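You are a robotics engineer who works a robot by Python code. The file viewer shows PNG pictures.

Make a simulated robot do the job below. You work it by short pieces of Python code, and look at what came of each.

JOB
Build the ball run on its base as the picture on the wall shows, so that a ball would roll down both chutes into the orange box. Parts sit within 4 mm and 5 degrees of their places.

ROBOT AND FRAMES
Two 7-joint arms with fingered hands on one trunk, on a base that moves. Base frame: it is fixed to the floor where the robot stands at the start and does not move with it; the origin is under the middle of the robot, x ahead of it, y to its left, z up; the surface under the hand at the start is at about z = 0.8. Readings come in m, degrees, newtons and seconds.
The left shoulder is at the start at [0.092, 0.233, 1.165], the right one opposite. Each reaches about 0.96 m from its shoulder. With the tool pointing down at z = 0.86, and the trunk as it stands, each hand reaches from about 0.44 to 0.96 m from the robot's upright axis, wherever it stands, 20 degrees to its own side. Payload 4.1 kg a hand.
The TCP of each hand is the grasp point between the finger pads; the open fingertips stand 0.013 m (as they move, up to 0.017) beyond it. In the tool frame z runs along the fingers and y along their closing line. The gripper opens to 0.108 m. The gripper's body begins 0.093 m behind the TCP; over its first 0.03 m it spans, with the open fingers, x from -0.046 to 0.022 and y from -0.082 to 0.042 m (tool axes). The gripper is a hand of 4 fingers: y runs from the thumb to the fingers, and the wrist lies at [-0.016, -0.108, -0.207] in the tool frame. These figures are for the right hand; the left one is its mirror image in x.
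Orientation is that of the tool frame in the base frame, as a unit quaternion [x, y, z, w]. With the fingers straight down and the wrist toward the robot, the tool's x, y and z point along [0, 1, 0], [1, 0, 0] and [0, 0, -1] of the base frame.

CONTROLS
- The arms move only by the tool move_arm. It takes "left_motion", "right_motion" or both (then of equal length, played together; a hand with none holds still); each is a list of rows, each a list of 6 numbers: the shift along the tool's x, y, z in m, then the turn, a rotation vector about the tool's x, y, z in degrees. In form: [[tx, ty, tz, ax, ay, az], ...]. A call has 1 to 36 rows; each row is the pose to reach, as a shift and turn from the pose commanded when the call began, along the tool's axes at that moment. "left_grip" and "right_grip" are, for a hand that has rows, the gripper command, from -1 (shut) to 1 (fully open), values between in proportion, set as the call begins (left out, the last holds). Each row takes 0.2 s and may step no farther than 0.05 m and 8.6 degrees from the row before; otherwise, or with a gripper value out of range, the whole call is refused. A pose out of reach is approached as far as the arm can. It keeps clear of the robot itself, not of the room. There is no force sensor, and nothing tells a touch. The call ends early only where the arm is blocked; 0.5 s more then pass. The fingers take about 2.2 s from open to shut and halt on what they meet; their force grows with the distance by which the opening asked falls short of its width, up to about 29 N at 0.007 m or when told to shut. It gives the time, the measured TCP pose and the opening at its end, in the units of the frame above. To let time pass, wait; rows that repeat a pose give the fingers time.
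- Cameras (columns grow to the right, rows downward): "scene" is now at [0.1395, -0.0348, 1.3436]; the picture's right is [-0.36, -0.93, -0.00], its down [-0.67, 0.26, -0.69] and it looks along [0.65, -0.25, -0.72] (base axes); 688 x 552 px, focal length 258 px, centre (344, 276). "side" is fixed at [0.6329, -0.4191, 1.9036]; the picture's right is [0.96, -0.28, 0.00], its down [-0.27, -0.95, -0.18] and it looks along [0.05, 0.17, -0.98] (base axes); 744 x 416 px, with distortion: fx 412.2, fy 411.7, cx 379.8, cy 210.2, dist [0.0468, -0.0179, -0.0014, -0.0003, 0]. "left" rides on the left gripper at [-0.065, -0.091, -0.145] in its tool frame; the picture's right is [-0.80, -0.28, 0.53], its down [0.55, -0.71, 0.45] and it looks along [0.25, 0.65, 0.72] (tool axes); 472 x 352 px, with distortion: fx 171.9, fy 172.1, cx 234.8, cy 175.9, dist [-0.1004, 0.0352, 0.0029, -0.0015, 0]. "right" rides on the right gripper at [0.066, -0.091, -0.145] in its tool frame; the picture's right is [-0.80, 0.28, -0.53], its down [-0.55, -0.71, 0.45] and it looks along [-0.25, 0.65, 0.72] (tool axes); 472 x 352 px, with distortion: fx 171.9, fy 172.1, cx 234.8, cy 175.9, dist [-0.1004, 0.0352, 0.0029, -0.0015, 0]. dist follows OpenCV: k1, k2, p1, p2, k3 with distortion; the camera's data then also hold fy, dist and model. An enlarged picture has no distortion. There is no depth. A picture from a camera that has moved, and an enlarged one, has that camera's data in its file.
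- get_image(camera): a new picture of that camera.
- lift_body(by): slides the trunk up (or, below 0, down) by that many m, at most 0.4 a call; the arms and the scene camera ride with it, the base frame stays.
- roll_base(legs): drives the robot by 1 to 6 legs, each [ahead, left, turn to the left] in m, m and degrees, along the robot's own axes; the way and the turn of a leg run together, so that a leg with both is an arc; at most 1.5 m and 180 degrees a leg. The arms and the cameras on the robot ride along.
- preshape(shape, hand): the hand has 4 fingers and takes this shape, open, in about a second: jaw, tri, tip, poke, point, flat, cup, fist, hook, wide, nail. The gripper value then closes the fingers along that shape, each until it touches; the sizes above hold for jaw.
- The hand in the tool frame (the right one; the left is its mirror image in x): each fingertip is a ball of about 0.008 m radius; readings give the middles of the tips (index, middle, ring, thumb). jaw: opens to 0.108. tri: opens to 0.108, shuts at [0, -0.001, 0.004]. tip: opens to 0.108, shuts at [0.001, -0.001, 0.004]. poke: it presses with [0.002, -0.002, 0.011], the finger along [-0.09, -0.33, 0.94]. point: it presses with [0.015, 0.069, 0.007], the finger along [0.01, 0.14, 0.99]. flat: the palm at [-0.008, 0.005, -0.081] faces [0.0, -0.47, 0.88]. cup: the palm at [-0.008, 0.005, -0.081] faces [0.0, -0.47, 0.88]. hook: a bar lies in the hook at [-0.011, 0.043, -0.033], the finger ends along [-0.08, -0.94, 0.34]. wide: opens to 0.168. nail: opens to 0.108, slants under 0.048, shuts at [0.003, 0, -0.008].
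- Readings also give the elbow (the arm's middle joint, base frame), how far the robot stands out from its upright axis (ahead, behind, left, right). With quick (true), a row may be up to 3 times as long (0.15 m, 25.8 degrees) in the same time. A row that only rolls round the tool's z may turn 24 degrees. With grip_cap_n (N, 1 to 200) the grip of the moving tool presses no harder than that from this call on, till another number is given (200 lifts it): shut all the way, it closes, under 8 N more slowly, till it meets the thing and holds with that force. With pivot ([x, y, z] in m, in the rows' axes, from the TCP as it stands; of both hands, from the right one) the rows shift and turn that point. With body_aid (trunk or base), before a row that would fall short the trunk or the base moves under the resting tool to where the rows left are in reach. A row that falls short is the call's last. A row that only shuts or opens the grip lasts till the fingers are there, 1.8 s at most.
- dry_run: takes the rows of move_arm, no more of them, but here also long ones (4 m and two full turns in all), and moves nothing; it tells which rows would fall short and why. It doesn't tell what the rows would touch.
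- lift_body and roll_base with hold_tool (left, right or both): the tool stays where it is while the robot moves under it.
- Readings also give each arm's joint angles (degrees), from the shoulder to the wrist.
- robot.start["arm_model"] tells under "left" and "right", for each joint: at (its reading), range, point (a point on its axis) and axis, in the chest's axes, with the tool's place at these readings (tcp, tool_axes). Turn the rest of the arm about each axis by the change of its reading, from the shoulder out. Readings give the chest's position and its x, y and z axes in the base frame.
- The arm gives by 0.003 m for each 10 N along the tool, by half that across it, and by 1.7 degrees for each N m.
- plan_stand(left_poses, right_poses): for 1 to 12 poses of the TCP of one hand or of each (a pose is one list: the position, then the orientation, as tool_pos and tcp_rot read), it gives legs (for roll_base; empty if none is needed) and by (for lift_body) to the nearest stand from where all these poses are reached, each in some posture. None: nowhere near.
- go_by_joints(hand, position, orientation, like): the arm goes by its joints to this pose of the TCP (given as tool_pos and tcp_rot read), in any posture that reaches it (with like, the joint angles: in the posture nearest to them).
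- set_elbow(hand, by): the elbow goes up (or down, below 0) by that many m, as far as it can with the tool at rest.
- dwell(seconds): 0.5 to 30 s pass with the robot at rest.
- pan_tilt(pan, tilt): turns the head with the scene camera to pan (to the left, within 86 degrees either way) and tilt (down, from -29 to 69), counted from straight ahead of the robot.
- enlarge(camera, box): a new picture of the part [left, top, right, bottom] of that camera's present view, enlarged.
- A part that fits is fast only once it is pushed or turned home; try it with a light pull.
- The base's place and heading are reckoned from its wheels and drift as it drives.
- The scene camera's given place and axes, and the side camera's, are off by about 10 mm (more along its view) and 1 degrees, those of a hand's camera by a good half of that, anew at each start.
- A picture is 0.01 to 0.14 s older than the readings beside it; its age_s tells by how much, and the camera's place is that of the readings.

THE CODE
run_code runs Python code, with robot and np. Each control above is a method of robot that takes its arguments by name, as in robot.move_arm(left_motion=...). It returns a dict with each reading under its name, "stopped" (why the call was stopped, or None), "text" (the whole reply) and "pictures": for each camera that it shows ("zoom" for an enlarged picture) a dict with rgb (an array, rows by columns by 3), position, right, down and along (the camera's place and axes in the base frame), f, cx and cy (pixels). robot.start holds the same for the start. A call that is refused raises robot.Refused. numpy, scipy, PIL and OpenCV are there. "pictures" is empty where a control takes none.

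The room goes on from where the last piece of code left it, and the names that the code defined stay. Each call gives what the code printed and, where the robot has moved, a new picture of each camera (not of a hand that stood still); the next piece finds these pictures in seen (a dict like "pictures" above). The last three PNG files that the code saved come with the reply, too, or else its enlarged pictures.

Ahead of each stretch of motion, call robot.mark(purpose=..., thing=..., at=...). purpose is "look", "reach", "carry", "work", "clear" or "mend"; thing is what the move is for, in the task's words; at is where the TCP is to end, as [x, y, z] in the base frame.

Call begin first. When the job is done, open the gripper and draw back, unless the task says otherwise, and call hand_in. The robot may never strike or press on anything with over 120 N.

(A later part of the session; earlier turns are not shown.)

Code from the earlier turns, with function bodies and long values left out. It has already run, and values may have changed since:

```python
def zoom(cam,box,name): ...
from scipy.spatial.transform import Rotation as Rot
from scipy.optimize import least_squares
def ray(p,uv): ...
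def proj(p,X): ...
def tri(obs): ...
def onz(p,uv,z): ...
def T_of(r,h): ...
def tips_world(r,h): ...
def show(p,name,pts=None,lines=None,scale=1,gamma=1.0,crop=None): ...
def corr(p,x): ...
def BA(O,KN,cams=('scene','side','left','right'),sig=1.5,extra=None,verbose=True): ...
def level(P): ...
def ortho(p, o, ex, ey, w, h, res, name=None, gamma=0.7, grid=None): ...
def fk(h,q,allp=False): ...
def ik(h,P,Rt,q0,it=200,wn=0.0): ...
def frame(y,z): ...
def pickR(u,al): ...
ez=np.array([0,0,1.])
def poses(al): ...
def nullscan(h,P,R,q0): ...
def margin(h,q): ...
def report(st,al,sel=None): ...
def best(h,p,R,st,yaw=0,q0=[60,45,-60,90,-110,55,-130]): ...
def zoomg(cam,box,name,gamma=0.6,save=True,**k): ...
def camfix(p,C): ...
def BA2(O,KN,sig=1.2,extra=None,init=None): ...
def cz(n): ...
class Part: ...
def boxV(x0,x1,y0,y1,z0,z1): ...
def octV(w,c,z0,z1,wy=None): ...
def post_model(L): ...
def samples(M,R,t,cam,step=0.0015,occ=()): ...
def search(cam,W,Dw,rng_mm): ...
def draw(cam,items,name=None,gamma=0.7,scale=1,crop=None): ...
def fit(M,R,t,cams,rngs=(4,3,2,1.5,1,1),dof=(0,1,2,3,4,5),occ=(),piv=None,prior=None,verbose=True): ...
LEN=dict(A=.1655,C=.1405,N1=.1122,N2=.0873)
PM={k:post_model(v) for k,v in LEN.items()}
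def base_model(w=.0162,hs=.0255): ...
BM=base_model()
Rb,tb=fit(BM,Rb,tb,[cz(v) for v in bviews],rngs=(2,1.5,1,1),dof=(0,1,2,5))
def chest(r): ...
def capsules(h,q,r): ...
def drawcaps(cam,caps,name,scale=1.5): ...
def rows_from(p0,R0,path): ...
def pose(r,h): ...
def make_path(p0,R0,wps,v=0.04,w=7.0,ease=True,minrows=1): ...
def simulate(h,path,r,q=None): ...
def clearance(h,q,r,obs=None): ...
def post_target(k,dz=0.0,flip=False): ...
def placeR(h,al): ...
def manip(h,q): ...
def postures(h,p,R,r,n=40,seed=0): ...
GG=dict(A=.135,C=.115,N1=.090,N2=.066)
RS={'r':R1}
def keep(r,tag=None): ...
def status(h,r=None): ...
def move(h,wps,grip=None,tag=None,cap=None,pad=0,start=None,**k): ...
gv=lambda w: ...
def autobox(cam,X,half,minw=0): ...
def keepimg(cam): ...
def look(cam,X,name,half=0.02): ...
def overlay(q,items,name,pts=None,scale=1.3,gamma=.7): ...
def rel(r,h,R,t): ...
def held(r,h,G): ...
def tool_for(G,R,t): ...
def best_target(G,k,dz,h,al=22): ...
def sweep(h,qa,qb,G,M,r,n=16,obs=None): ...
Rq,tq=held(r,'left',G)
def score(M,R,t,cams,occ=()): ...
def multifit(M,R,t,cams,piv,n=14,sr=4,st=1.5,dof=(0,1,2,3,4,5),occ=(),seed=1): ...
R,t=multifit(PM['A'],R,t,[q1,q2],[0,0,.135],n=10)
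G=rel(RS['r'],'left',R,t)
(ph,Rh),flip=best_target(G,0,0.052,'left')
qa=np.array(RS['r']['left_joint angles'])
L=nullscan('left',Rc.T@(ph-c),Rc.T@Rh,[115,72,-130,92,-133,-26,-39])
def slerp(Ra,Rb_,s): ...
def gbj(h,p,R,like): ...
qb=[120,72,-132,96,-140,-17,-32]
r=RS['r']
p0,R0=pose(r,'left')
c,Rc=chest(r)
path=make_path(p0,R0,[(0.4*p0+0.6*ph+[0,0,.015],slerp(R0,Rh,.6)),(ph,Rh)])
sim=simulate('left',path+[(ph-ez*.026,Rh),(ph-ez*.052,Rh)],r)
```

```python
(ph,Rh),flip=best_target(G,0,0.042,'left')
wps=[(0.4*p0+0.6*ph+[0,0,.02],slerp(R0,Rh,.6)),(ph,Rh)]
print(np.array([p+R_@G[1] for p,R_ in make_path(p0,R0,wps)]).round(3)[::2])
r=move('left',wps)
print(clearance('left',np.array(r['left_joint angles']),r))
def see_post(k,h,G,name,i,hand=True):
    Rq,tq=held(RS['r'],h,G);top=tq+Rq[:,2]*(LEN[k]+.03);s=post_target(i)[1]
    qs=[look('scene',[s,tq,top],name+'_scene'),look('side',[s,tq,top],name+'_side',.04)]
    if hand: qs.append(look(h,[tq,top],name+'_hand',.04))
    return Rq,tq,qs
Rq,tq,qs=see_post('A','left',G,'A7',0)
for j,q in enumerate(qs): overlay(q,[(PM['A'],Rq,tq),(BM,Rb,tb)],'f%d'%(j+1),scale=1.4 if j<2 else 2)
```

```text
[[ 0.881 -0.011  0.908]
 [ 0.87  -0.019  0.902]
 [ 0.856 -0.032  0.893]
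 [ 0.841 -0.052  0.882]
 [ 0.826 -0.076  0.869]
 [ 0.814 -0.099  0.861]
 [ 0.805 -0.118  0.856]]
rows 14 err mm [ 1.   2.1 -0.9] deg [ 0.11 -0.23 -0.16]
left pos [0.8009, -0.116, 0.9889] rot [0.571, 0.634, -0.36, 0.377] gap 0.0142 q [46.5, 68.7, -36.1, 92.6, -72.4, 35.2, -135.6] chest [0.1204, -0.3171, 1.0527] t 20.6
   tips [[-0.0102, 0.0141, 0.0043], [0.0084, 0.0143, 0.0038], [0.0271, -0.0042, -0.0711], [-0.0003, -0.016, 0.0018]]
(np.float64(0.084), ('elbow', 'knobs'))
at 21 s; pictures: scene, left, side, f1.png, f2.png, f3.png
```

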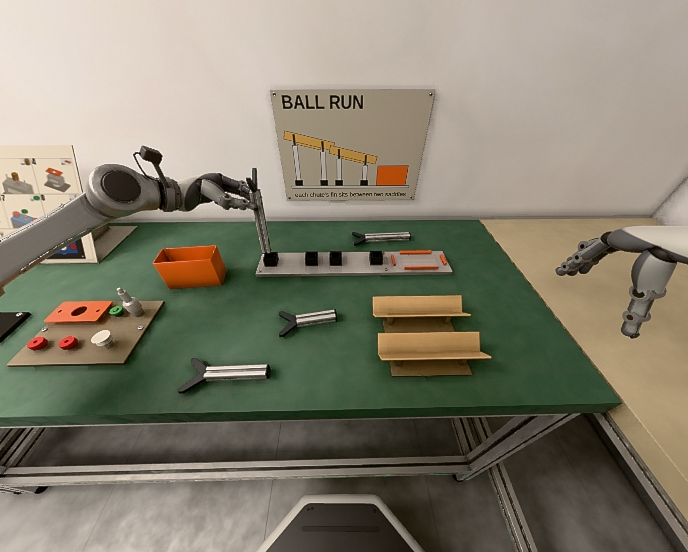

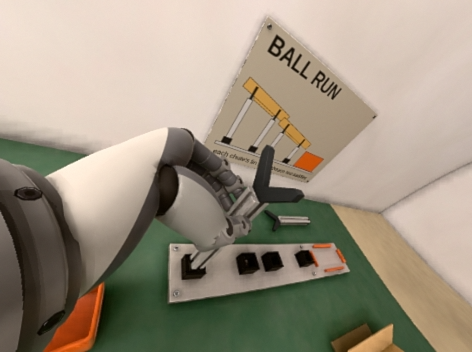

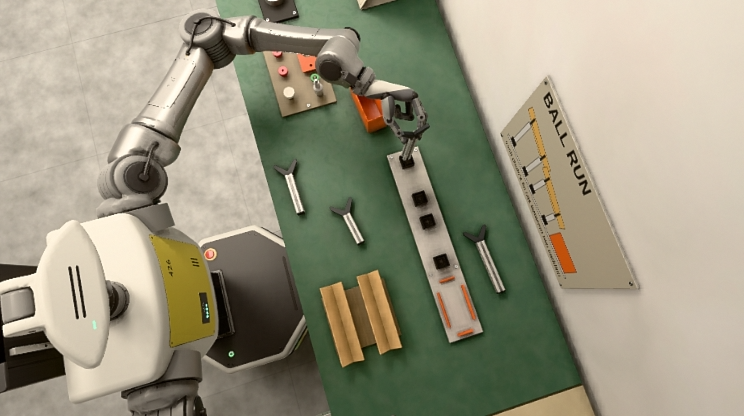

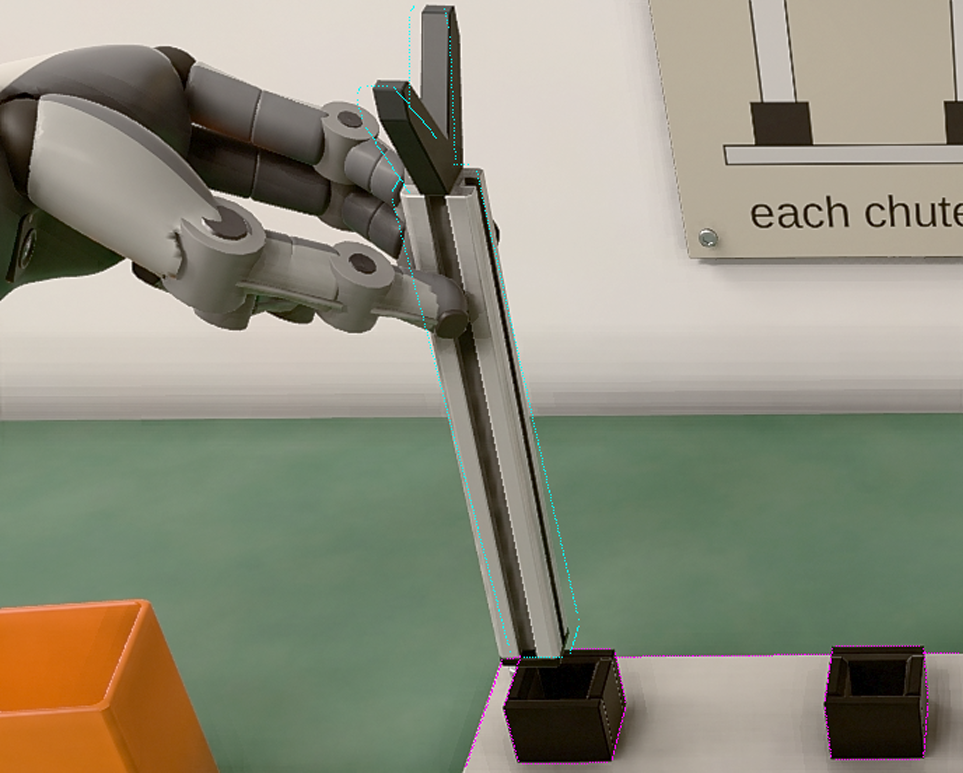

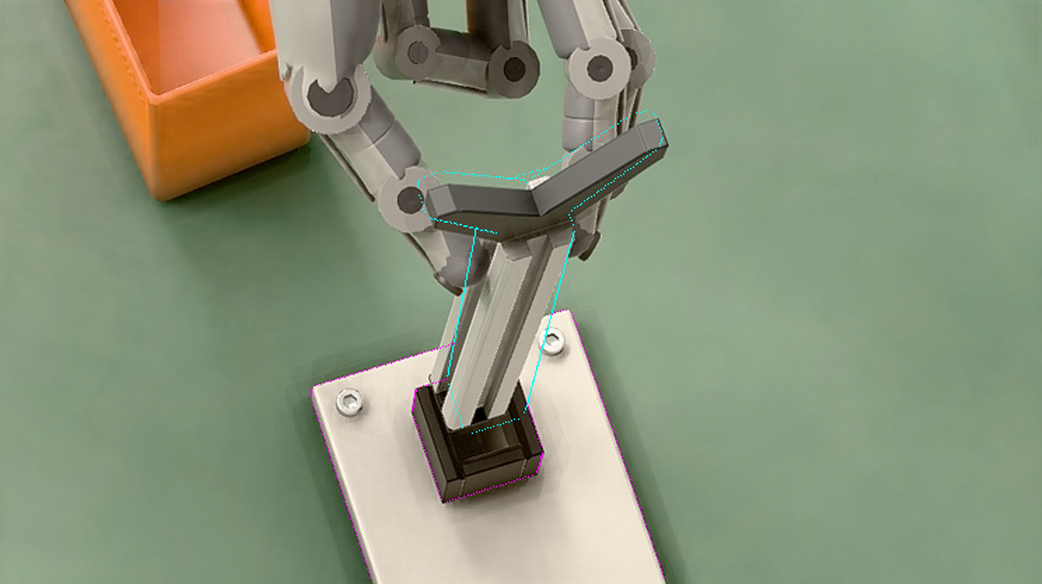

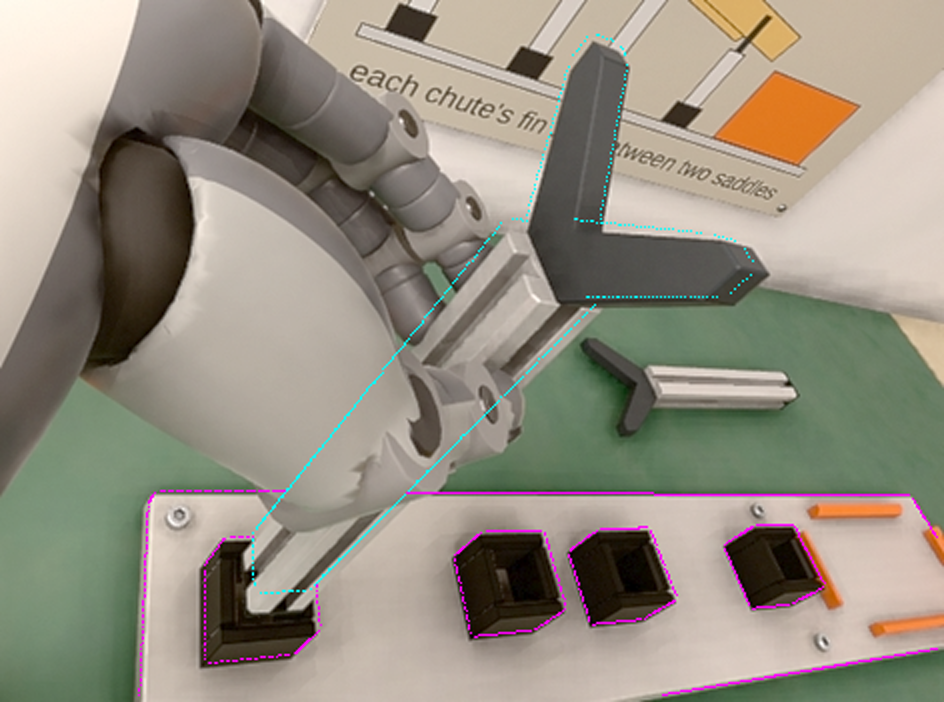

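```python
def register(q,items,occ=(),sp=0.001,sr=0.3,rngs=(3,2,1.2,1),verbose=True):
    x=np.zeros(6);pri=np.r_[[sp]*3,[np.radians(sr)]*3]
    for rg in rngs:
        c=corr(q,x);dat=[]
        for i,(M,R,t) in enumerate(items):
            Pp,D=samples(M,R,t,c,occ=list(occ)+[it for j,it in enumerate(items) if j!=i])
            if len(Pp)<3: continue
            W=Pp@R.T+t;m,n,ok,w,pxmm=search(c,W,D@R.T,rg);dat.append((W[ok],m[ok],n[ok],w[ok]/np.hypot(.7,.2*pxmm)))
        W,m,n,w=[np.concatenate(a) for a in zip(*dat)]
        f=lambda y:np.r_[((proj(corr(q,y*pri),W)-m)*n).sum(1)*w,y*2]
        x=least_squares(f,x/pri,loss='cauchy',f_scale=max(1,rg*.7)).x*pri
    c=corr(q,x)
    if verbose: print('reg',q['cam'],(x[:3]*1000).round(1),np.degrees(x[3:]).round(2),'n',len(W),'med',np.median(np.abs(((proj(c,W)-m)*n).sum(1))).round(2))
    return c
def report_post(R,t,i,flip):
    Rt,tt=post_target(i,0,flip);print('foot rel socket mm',(Rb.T@(t-tt)*1000).round(1),'rot deg',(Rb.T@Rot.from_matrix(R@Rt.T).as_rotvec(degrees=True)).round(2))
qr=[register(q,[(BM,Rb,tb)],occ=[(PM['A'],Rq,tq)],sp=(.001 if j<2 else .002),sr=(.1 if j<2 else .4)) for j,q in enumerate(qs)]
R,t=multifit(PM['A'],Rq,tq,qr,[0,0,.135],n=8,sr=2);report_post(R,t,0,flip)
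R2,t2=fit(PM['A'],R,t,qr[:2],rngs=(1.5,1,1));report_post(R2,t2,0,flip)
for j,q in enumerate(qr): overlay(q,[(PM['A'],R2,t2),(BM,Rb,tb)],'f%d'%(j+1),scale=1.4 if j<2 else 2)
```

```text
reg scene [-0.   3.6  1.1] [ 0.3   0.01 -0.07] n 333 med 0.25
reg side [-0.1  0.  -3.1] [-0.01  0.   -0.02] n 246 med 0.33
reg left [ 2.  -1.3  1.4] [-0.07 -0.07  0.15] n 970 med 0.23
scores [0.66, 0.66, 0.66, 0.66, 0.66, 0.65]
fit n [360, 353, 289] med res px [np.float64(0.35), np.float64(0.51), np.float64(0.49)] sd [0.04 0.03 0.06 0.02 0.02 0.08]
foot rel socket mm [-3.6  4.5 41.3] rot deg [1.65 1.21 0.79]
fit n [364, 353] med res px [np.float64(0.33), np.float64(0.52)] sd [0.06 0.04 0.1  0.02 0.03 0.08]
foot rel socket mm [-3.8  4.5 40.5] rot deg [1.55 1.55 1.17]
at 21 s; pictures: f1.png, f2.png, f3.png
```

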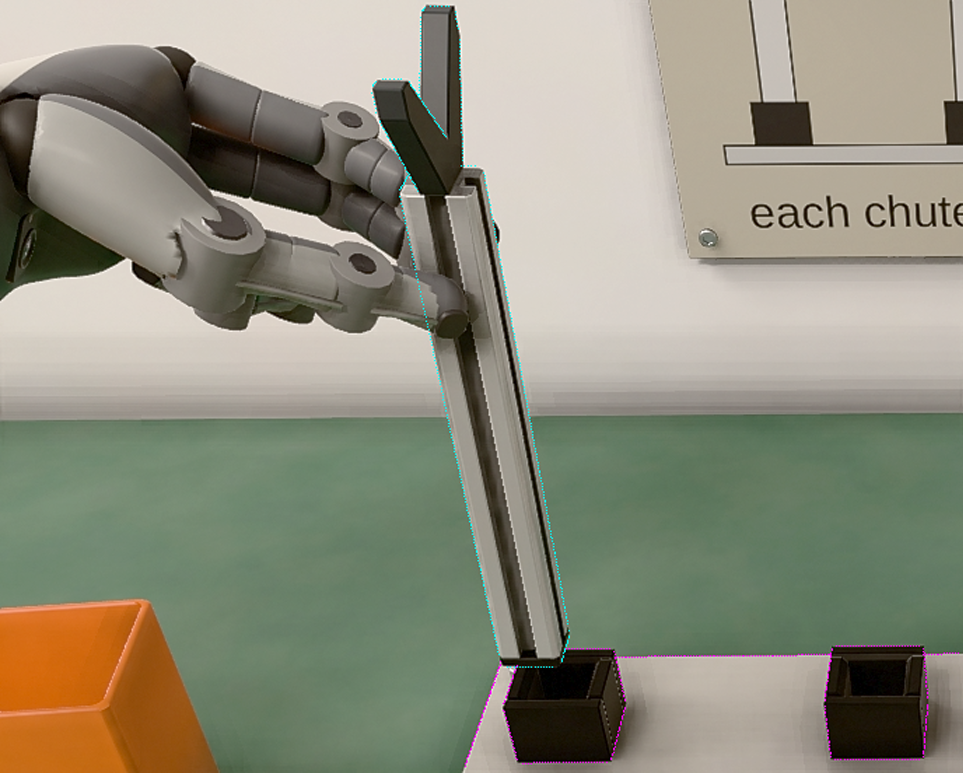

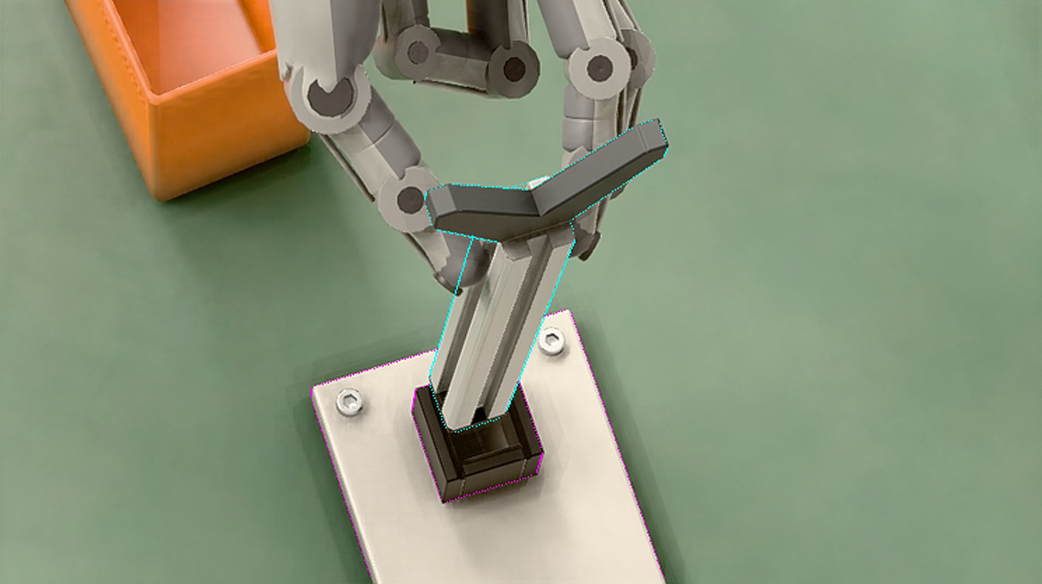

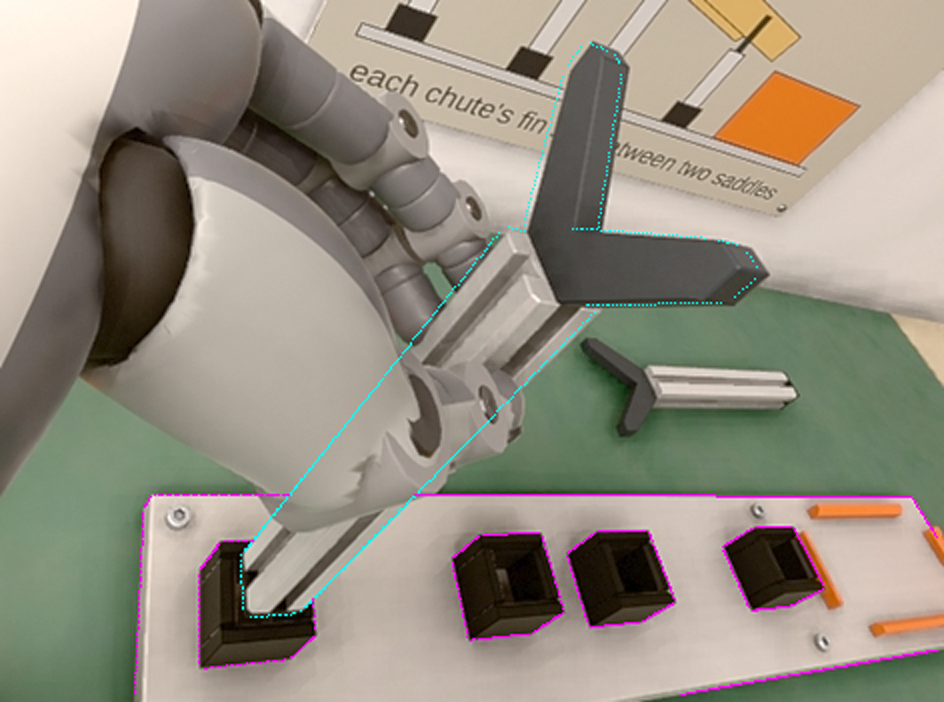

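```python
def measure_post(k,h,G,name,i,flip,n=4,others=(),hand=True):
    Rq,tq,qs=see_post(k,h,G,name,i,hand)
    qr=[register(q,[(BM,Rb,tb)]+list(others),occ=[(PM[k],Rq,tq)],sp=(.0002 if j<2 else .001),sr=(.03 if j<2 else .2)) for j,q in enumerate(qs)]
    occ=[(BM,Rb,tb)]+list(others)
    R,t=multifit(PM[k],Rq,tq,qr,[0,0,GG[k]],n=n,sr=2,occ=occ);report_post(R,t,i,flip)
    R2,t2=fit(PM[k],R,t,qr[:2],rngs=(1.5,1,1),occ=occ,verbose=False);report_post(R2,t2,i,flip)
    for j,q in enumerate(qr): overlay(q,[(PM[k],R,t),(BM,Rb,tb)],'f%d'%(j+1),scale=1.2 if j<2 else 1.6)
    return slerp(R,R2,.5),(t+t2)/2
G=rel(RS['r'],'left',slerp(R,R2,.5),(t+t2)/2)
p1,R1_=tool_for(G,*post_target(0,0.029,flip))
r=move('left',[(p1,R1_)],minrows=3)
R,t=measure_post('A','left',G,'A8',0,flip)
```

```text
rows 3 err mm [-0.3 -1.2  0.4] deg [-0.42  0.3  -0.08]
left pos [0.8011, -0.1179, 0.9772] rot [0.574, 0.619, -0.369, 0.39] gap 0.0141 q [43.3, 66.5, -34.0, 91.8, -70.0, 34.3, -140.7] chest [0.1204, -0.317, 1.0527] t 21.7
   tips [[-0.0092, 0.0138, 0.0045], [0.0084, 0.0143, 0.0038], [0.0271, -0.0042, -0.0711], [0.0008, -0.014, 0.0017]]
reg scene [ 0.  -0.   0.1] [ 0.02  0.02 -0.11] n 314 med 0.38
reg side [ 0. -0. -0.] [ 0.01  0.01 -0.  ] n 251 med 0.32
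reg left [ 0.8 -1.2  1.2] [-0.11  0.05  0.04] n 1073 med 0.02
scores [0.69, 0.69, 0.69, 0.69]
fit n [346, 358, 288] med res px [np.float64(0.2), np.float64(0.51), np.float64(0.49)] sd [0.04 0.02 0.05 0.02 0.02 0.07]
foot rel socket mm [-3.   1.2 29.2] rot deg [0.18 1.35 0.64]
foot rel socket mm [-3.1  1.2 29.1] rot deg [0.15 1.5  0.73]
at 22 s; pictures: scene, left, side, f1.png, f2.png, f3.png
```

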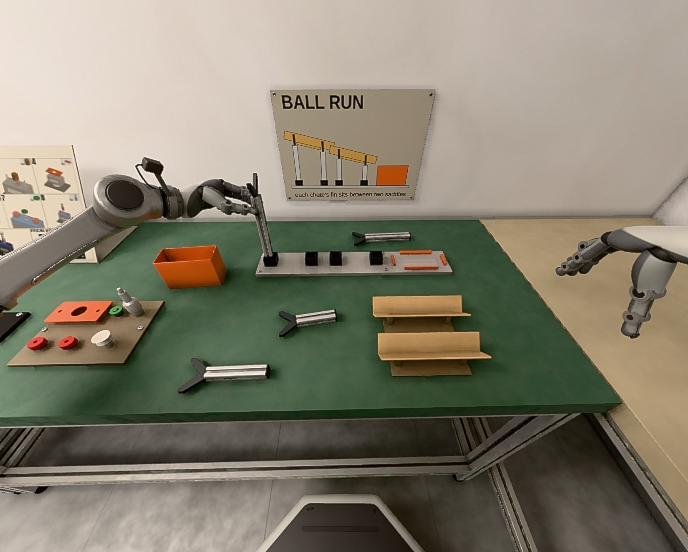

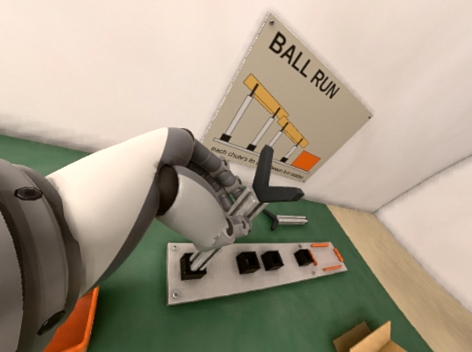

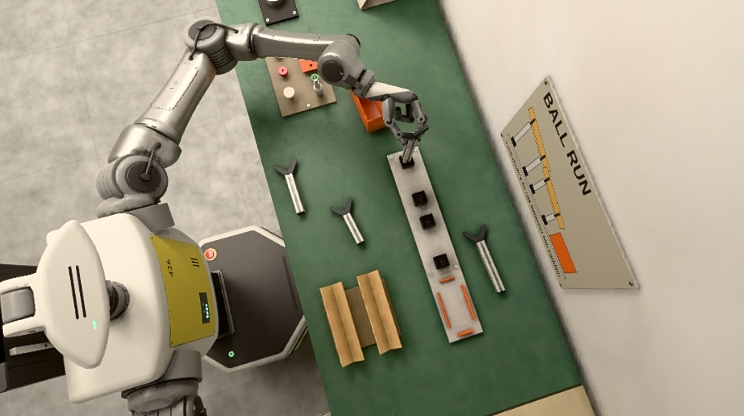

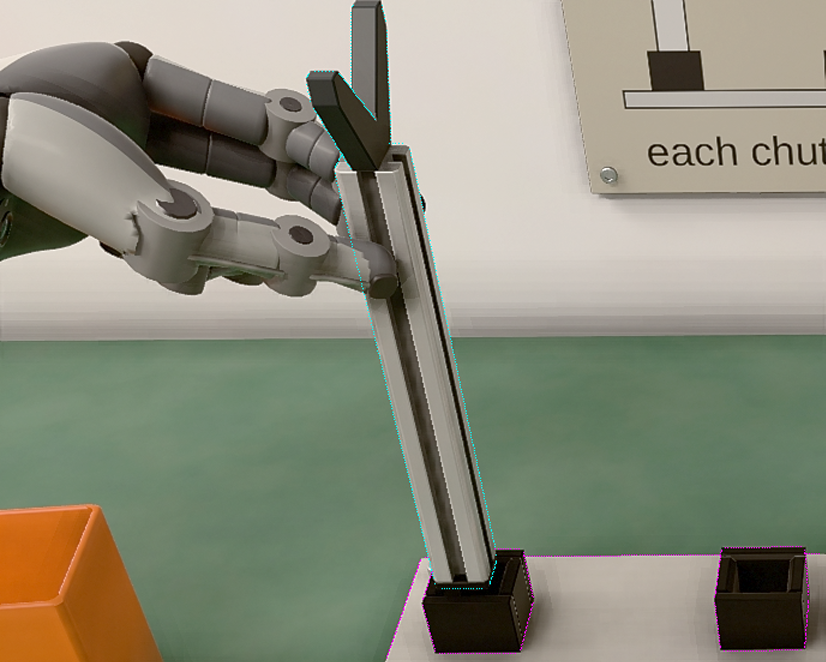

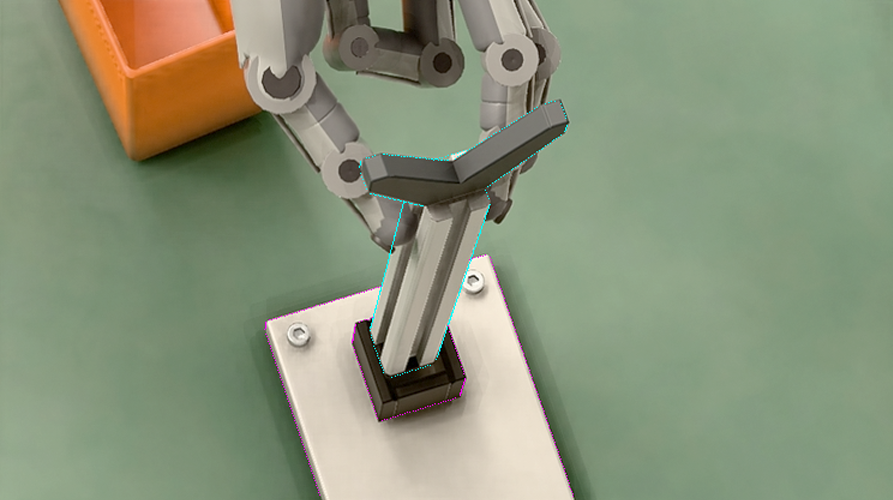

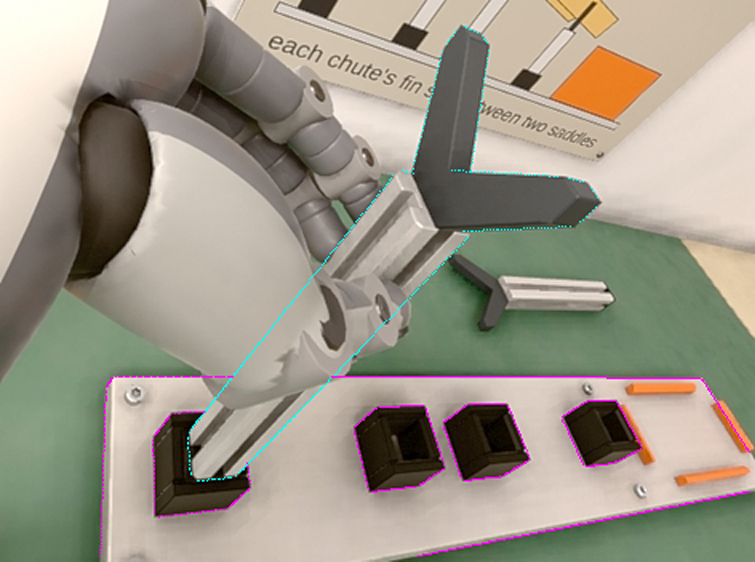

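```python
G=rel(RS['r'],'left',R,t)
p0,R0=pose(RS['r'],'left');d=post_target(0,0.029)[1]-t
path=[(p0+d*0.7,R0),(p0+d,R0),(p0+d-ez*.003,R0),(p0+d-ez*.007,R0),(p0+d-ez*.0115,R0)]
r=keep(robot.move_arm(left_motion=rows_from(p0,R0,path)));status('left');print((pose(r,'left')[0]-path[-1][0])*1000)
R,t=measure_post('A','left',G,'A9',0,flip)
```

```text
left pos [0.8032, -0.1178, 0.9654] rot [0.573, 0.619, -0.369, 0.389] gap 0.0142 q [42.6, 65.4, -34.1, 91.2, -70.2, 33.9, -141.7] chest [0.1205, -0.317, 1.0527] t 23.2
   tips [[-0.0092, 0.0138, 0.0045], [0.0084, 0.0143, 0.0038], [0.0271, -0.0042, -0.0711], [0.0003, -0.0159, 0.0023]]
[-0.9756  1.2171 -0.1463]
reg scene [0. 0. 0.] [ 0.03  0.02 -0.12] n 316 med 0.32
reg side [ 0. -0. -0.] [ 0.01  0.01 -0.01] n 255 med 0.32
reg left [ 1.1 -1.2  0.6] [-0.1  -0.03  0.06] n 1062 med 0.25
scores [0.71, 0.71, 0.71, 0.38]
fit n [328, 325, 256] med res px [np.float64(0.27), np.float64(0.51), np.float64(0.5)] sd [0.04 0.03 0.06 0.02 0.03 0.07]
foot rel socket mm [-0.2 -0.4 18.3] rot deg [0.17 1.31 0.53]
foot rel socket mm [-0.5 -0.4 18. ] rot deg [0.1  1.53 0.66]
at 23 s; pictures: scene, left, side, f1.png, f2.png, f3.png
```

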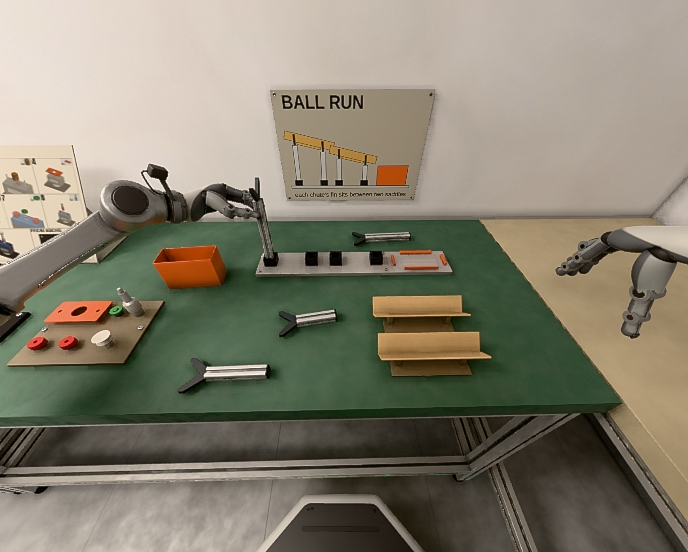

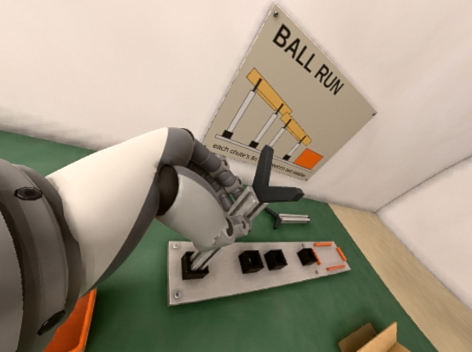

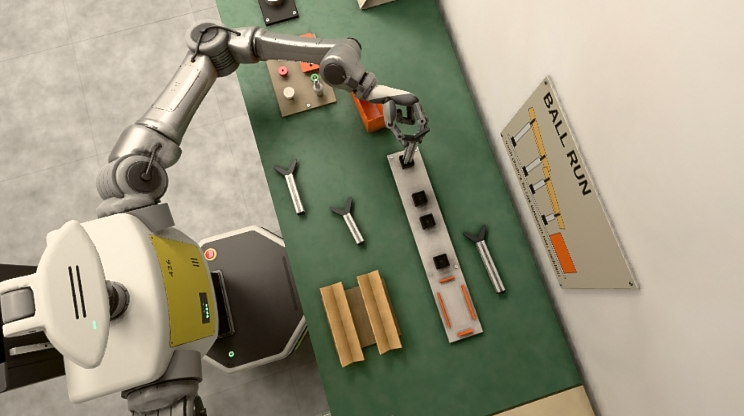

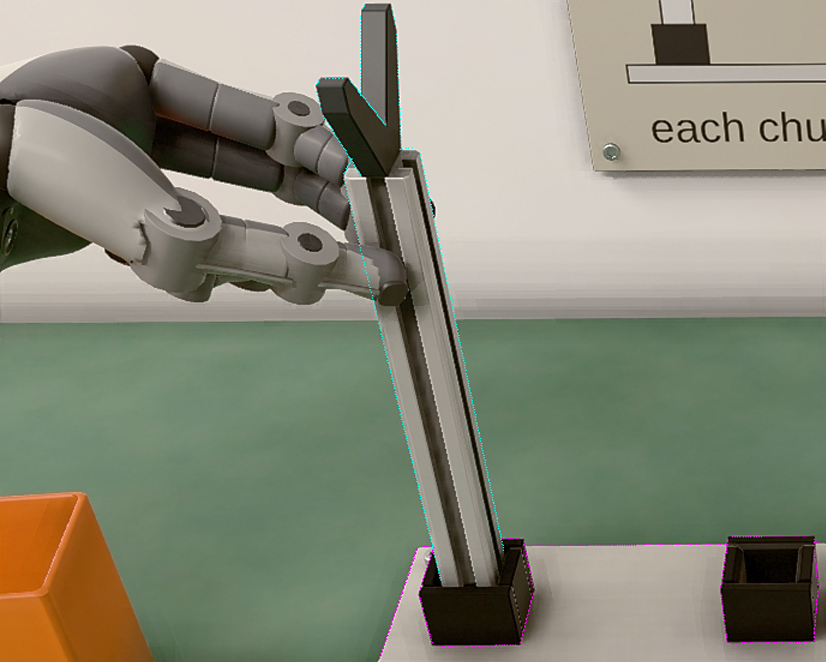

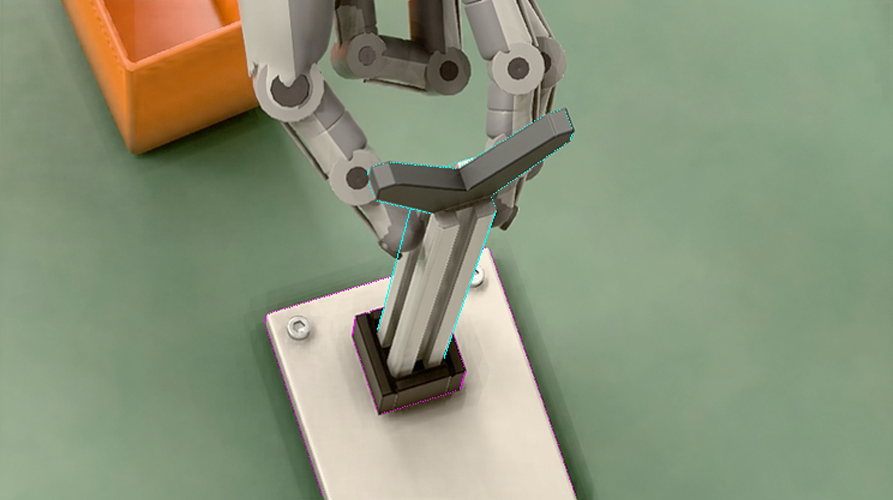

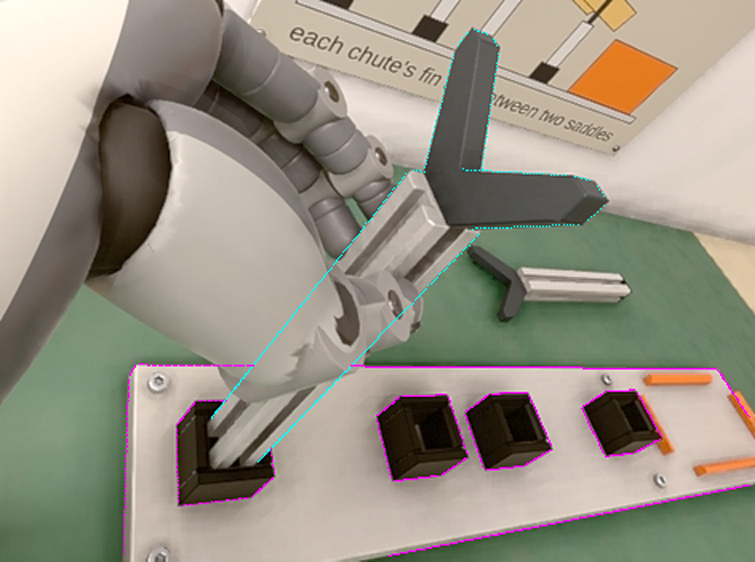

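```python
G=rel(RS['r'],'left',R,t)
p0,R0=pose(RS['r'],'left')
path=[tool_for(G,*post_target(0,dz,flip)) for dz in (.015,.010,.005,.001,-.002)]
robot.mark(purpose='work',thing='tallest post, push home in its socket',at=path[-1][0].tolist())
r=keep(robot.move_arm(left_motion=rows_from(p0,R0,path)));status('left');print((pose(r,'left')[0]-path[-1][0])*1000)
R,t=measure_post('A','left',G,'A10',0,flip)
```

```text
left pos [0.8005, -0.1187, 0.9486] rot [0.582, 0.61, -0.363, 0.397] gap 0.0141 q [39.7, 63.8, -32.8, 91.2, -69.7, 32.5, -145.9] chest [0.1207, -0.3177, 1.0532] t 24.7
   tips [[-0.0092, 0.0138, 0.0045], [0.0084, 0.0143, 0.0038], [0.0271, -0.0042, -0.0711], [0.0001, -0.0154, 0.0018]]
[ 0.2439 -1.5402  3.3355]
reg scene [0.  0.  0.1] [ 0.03  0.02 -0.12] n 338 med 0.32
reg side [ 0.  -0.  -0.1] [ 0.01  0.01 -0.  ] n 264 med 0.32
reg left [ 2.6 -1.5 -0.5] [-0.07 -0.08  0.23] n 1045 med 0.23
scores [0.71, 0.71, 0.71, 0.71]
fit n [308, 301, 235] med res px [np.float64(0.25), np.float64(0.52), np.float64(0.5)] sd [0.04 0.03 0.05 0.02 0.03 0.07]
foot rel socket mm [ 0.3 -0.6  1.6] rot deg [ 0.05 -0.11 -0.06]
foot rel socket mm [-0.  -0.7  1.4] rot deg [-0.04  0.12  0.05]
at 25 s; pictures: scene, left, side, f1.png, f2.png, f3.png
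```

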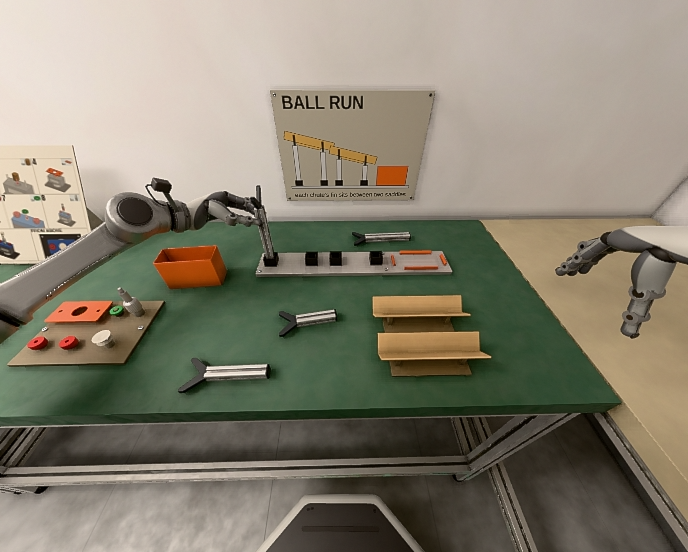

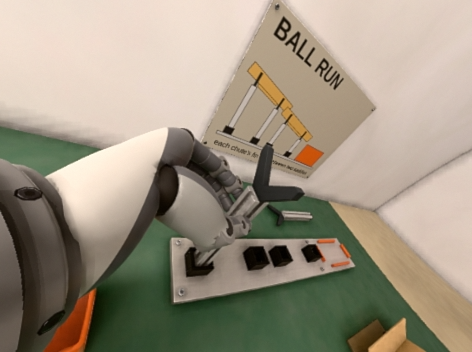

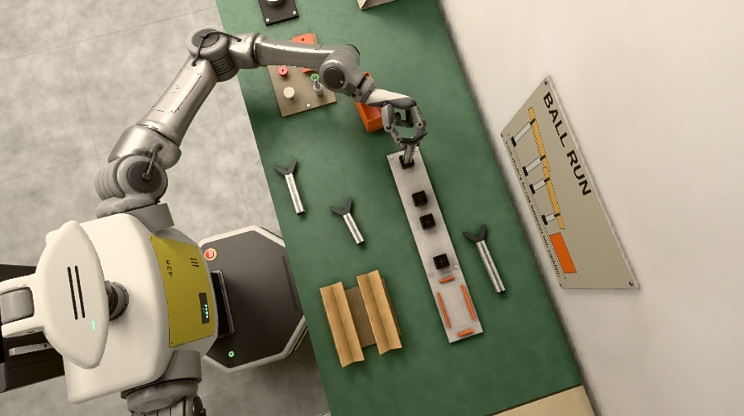

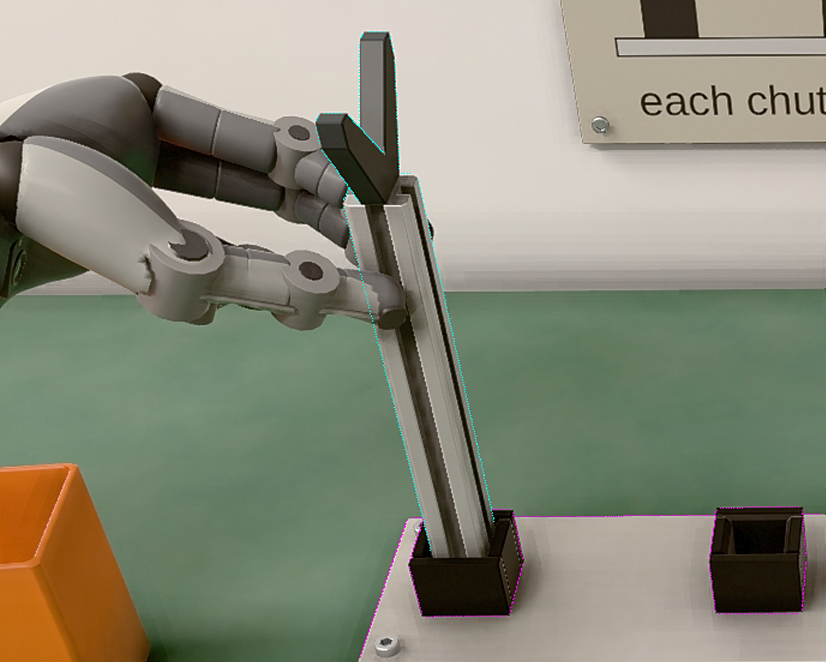

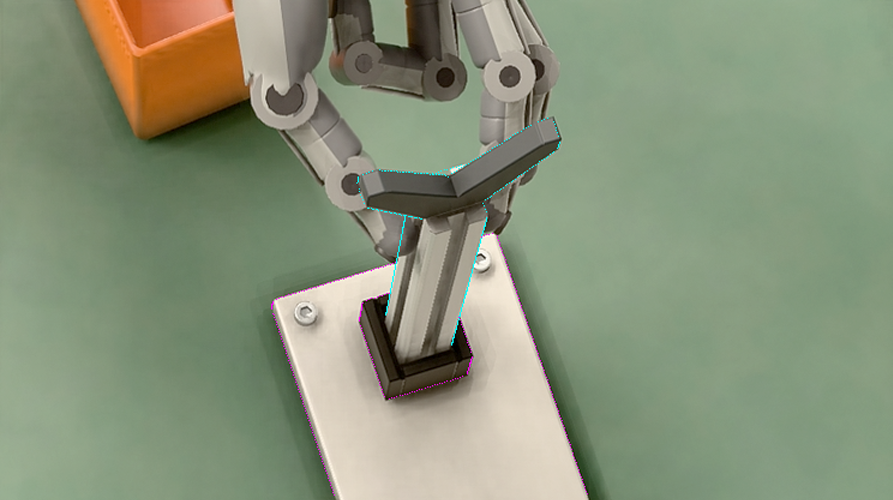

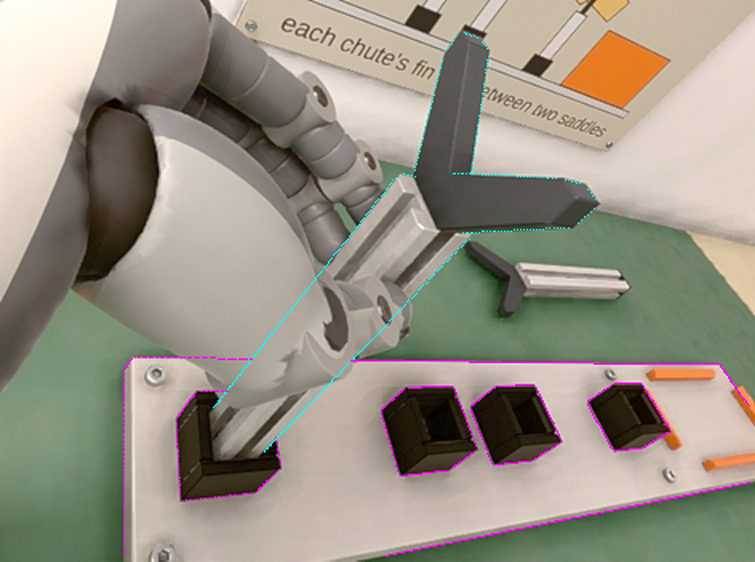

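```python
G=rel(RS['r'],'left',R,t)
p0,R0=pose(RS['r'],'left')
r=keep(robot.move_arm(left_motion=rows_from(p0,R0,[(p0-ez*.002,R0),(p0-ez*.004,R0)])));status('left');print((pose(r,'left')[0]-p0)*1000,Rot.from_matrix(pose(r,'left')[1]@R0.T).as_rotvec(degrees=True))
R,t=measure_post('A','left',G,'A11',0,flip,n=2)
```

```text
left pos [0.8005, -0.1182, 0.9481] rot [0.581, 0.609, -0.362, 0.401] gap 0.0141 q [39.2, 63.5, -32.4, 91.0, -69.4, 32.3, -146.5] chest [0.1189, -0.319, 1.0539] t 25.6
   tips [[-0.0092, 0.0138, 0.0045], [0.0084, 0.0143, 0.0038], [0.0271, -0.0042, -0.0711], [0.0001, -0.0154, 0.0018]]
[ 0.   0.5 -0.5] [-0.2839 -0.3501  0.215 ]
reg scene [0. 0. 0.] [ 0.02  0.01 -0.09] n 335 med 0.33
reg side [ 0.  -0.  -0.1] [ 0.01  0.01 -0.  ] n 265 med 0.32
reg left [ 2.3 -0.8  0.9] [ 0.02 -0.09  0.15] n 1035 med 0.24
scores [0.71, 0.71]
fit n [309, 304, 238] med res px [np.float64(0.25), np.float64(0.53), np.float64(0.5)] sd [0.04 0.03 0.06 0.02 0.03 0.08]
foot rel socket mm [ 0.4 -0.5  1.7] rot deg [-0.09 -0.11 -0.07]
foot rel socket mm [ 0.  -0.7  1.3] rot deg [-0.21  0.15  0.08]
at 26 s; pictures: scene, side, f1.png, f2.png, f3.png
```

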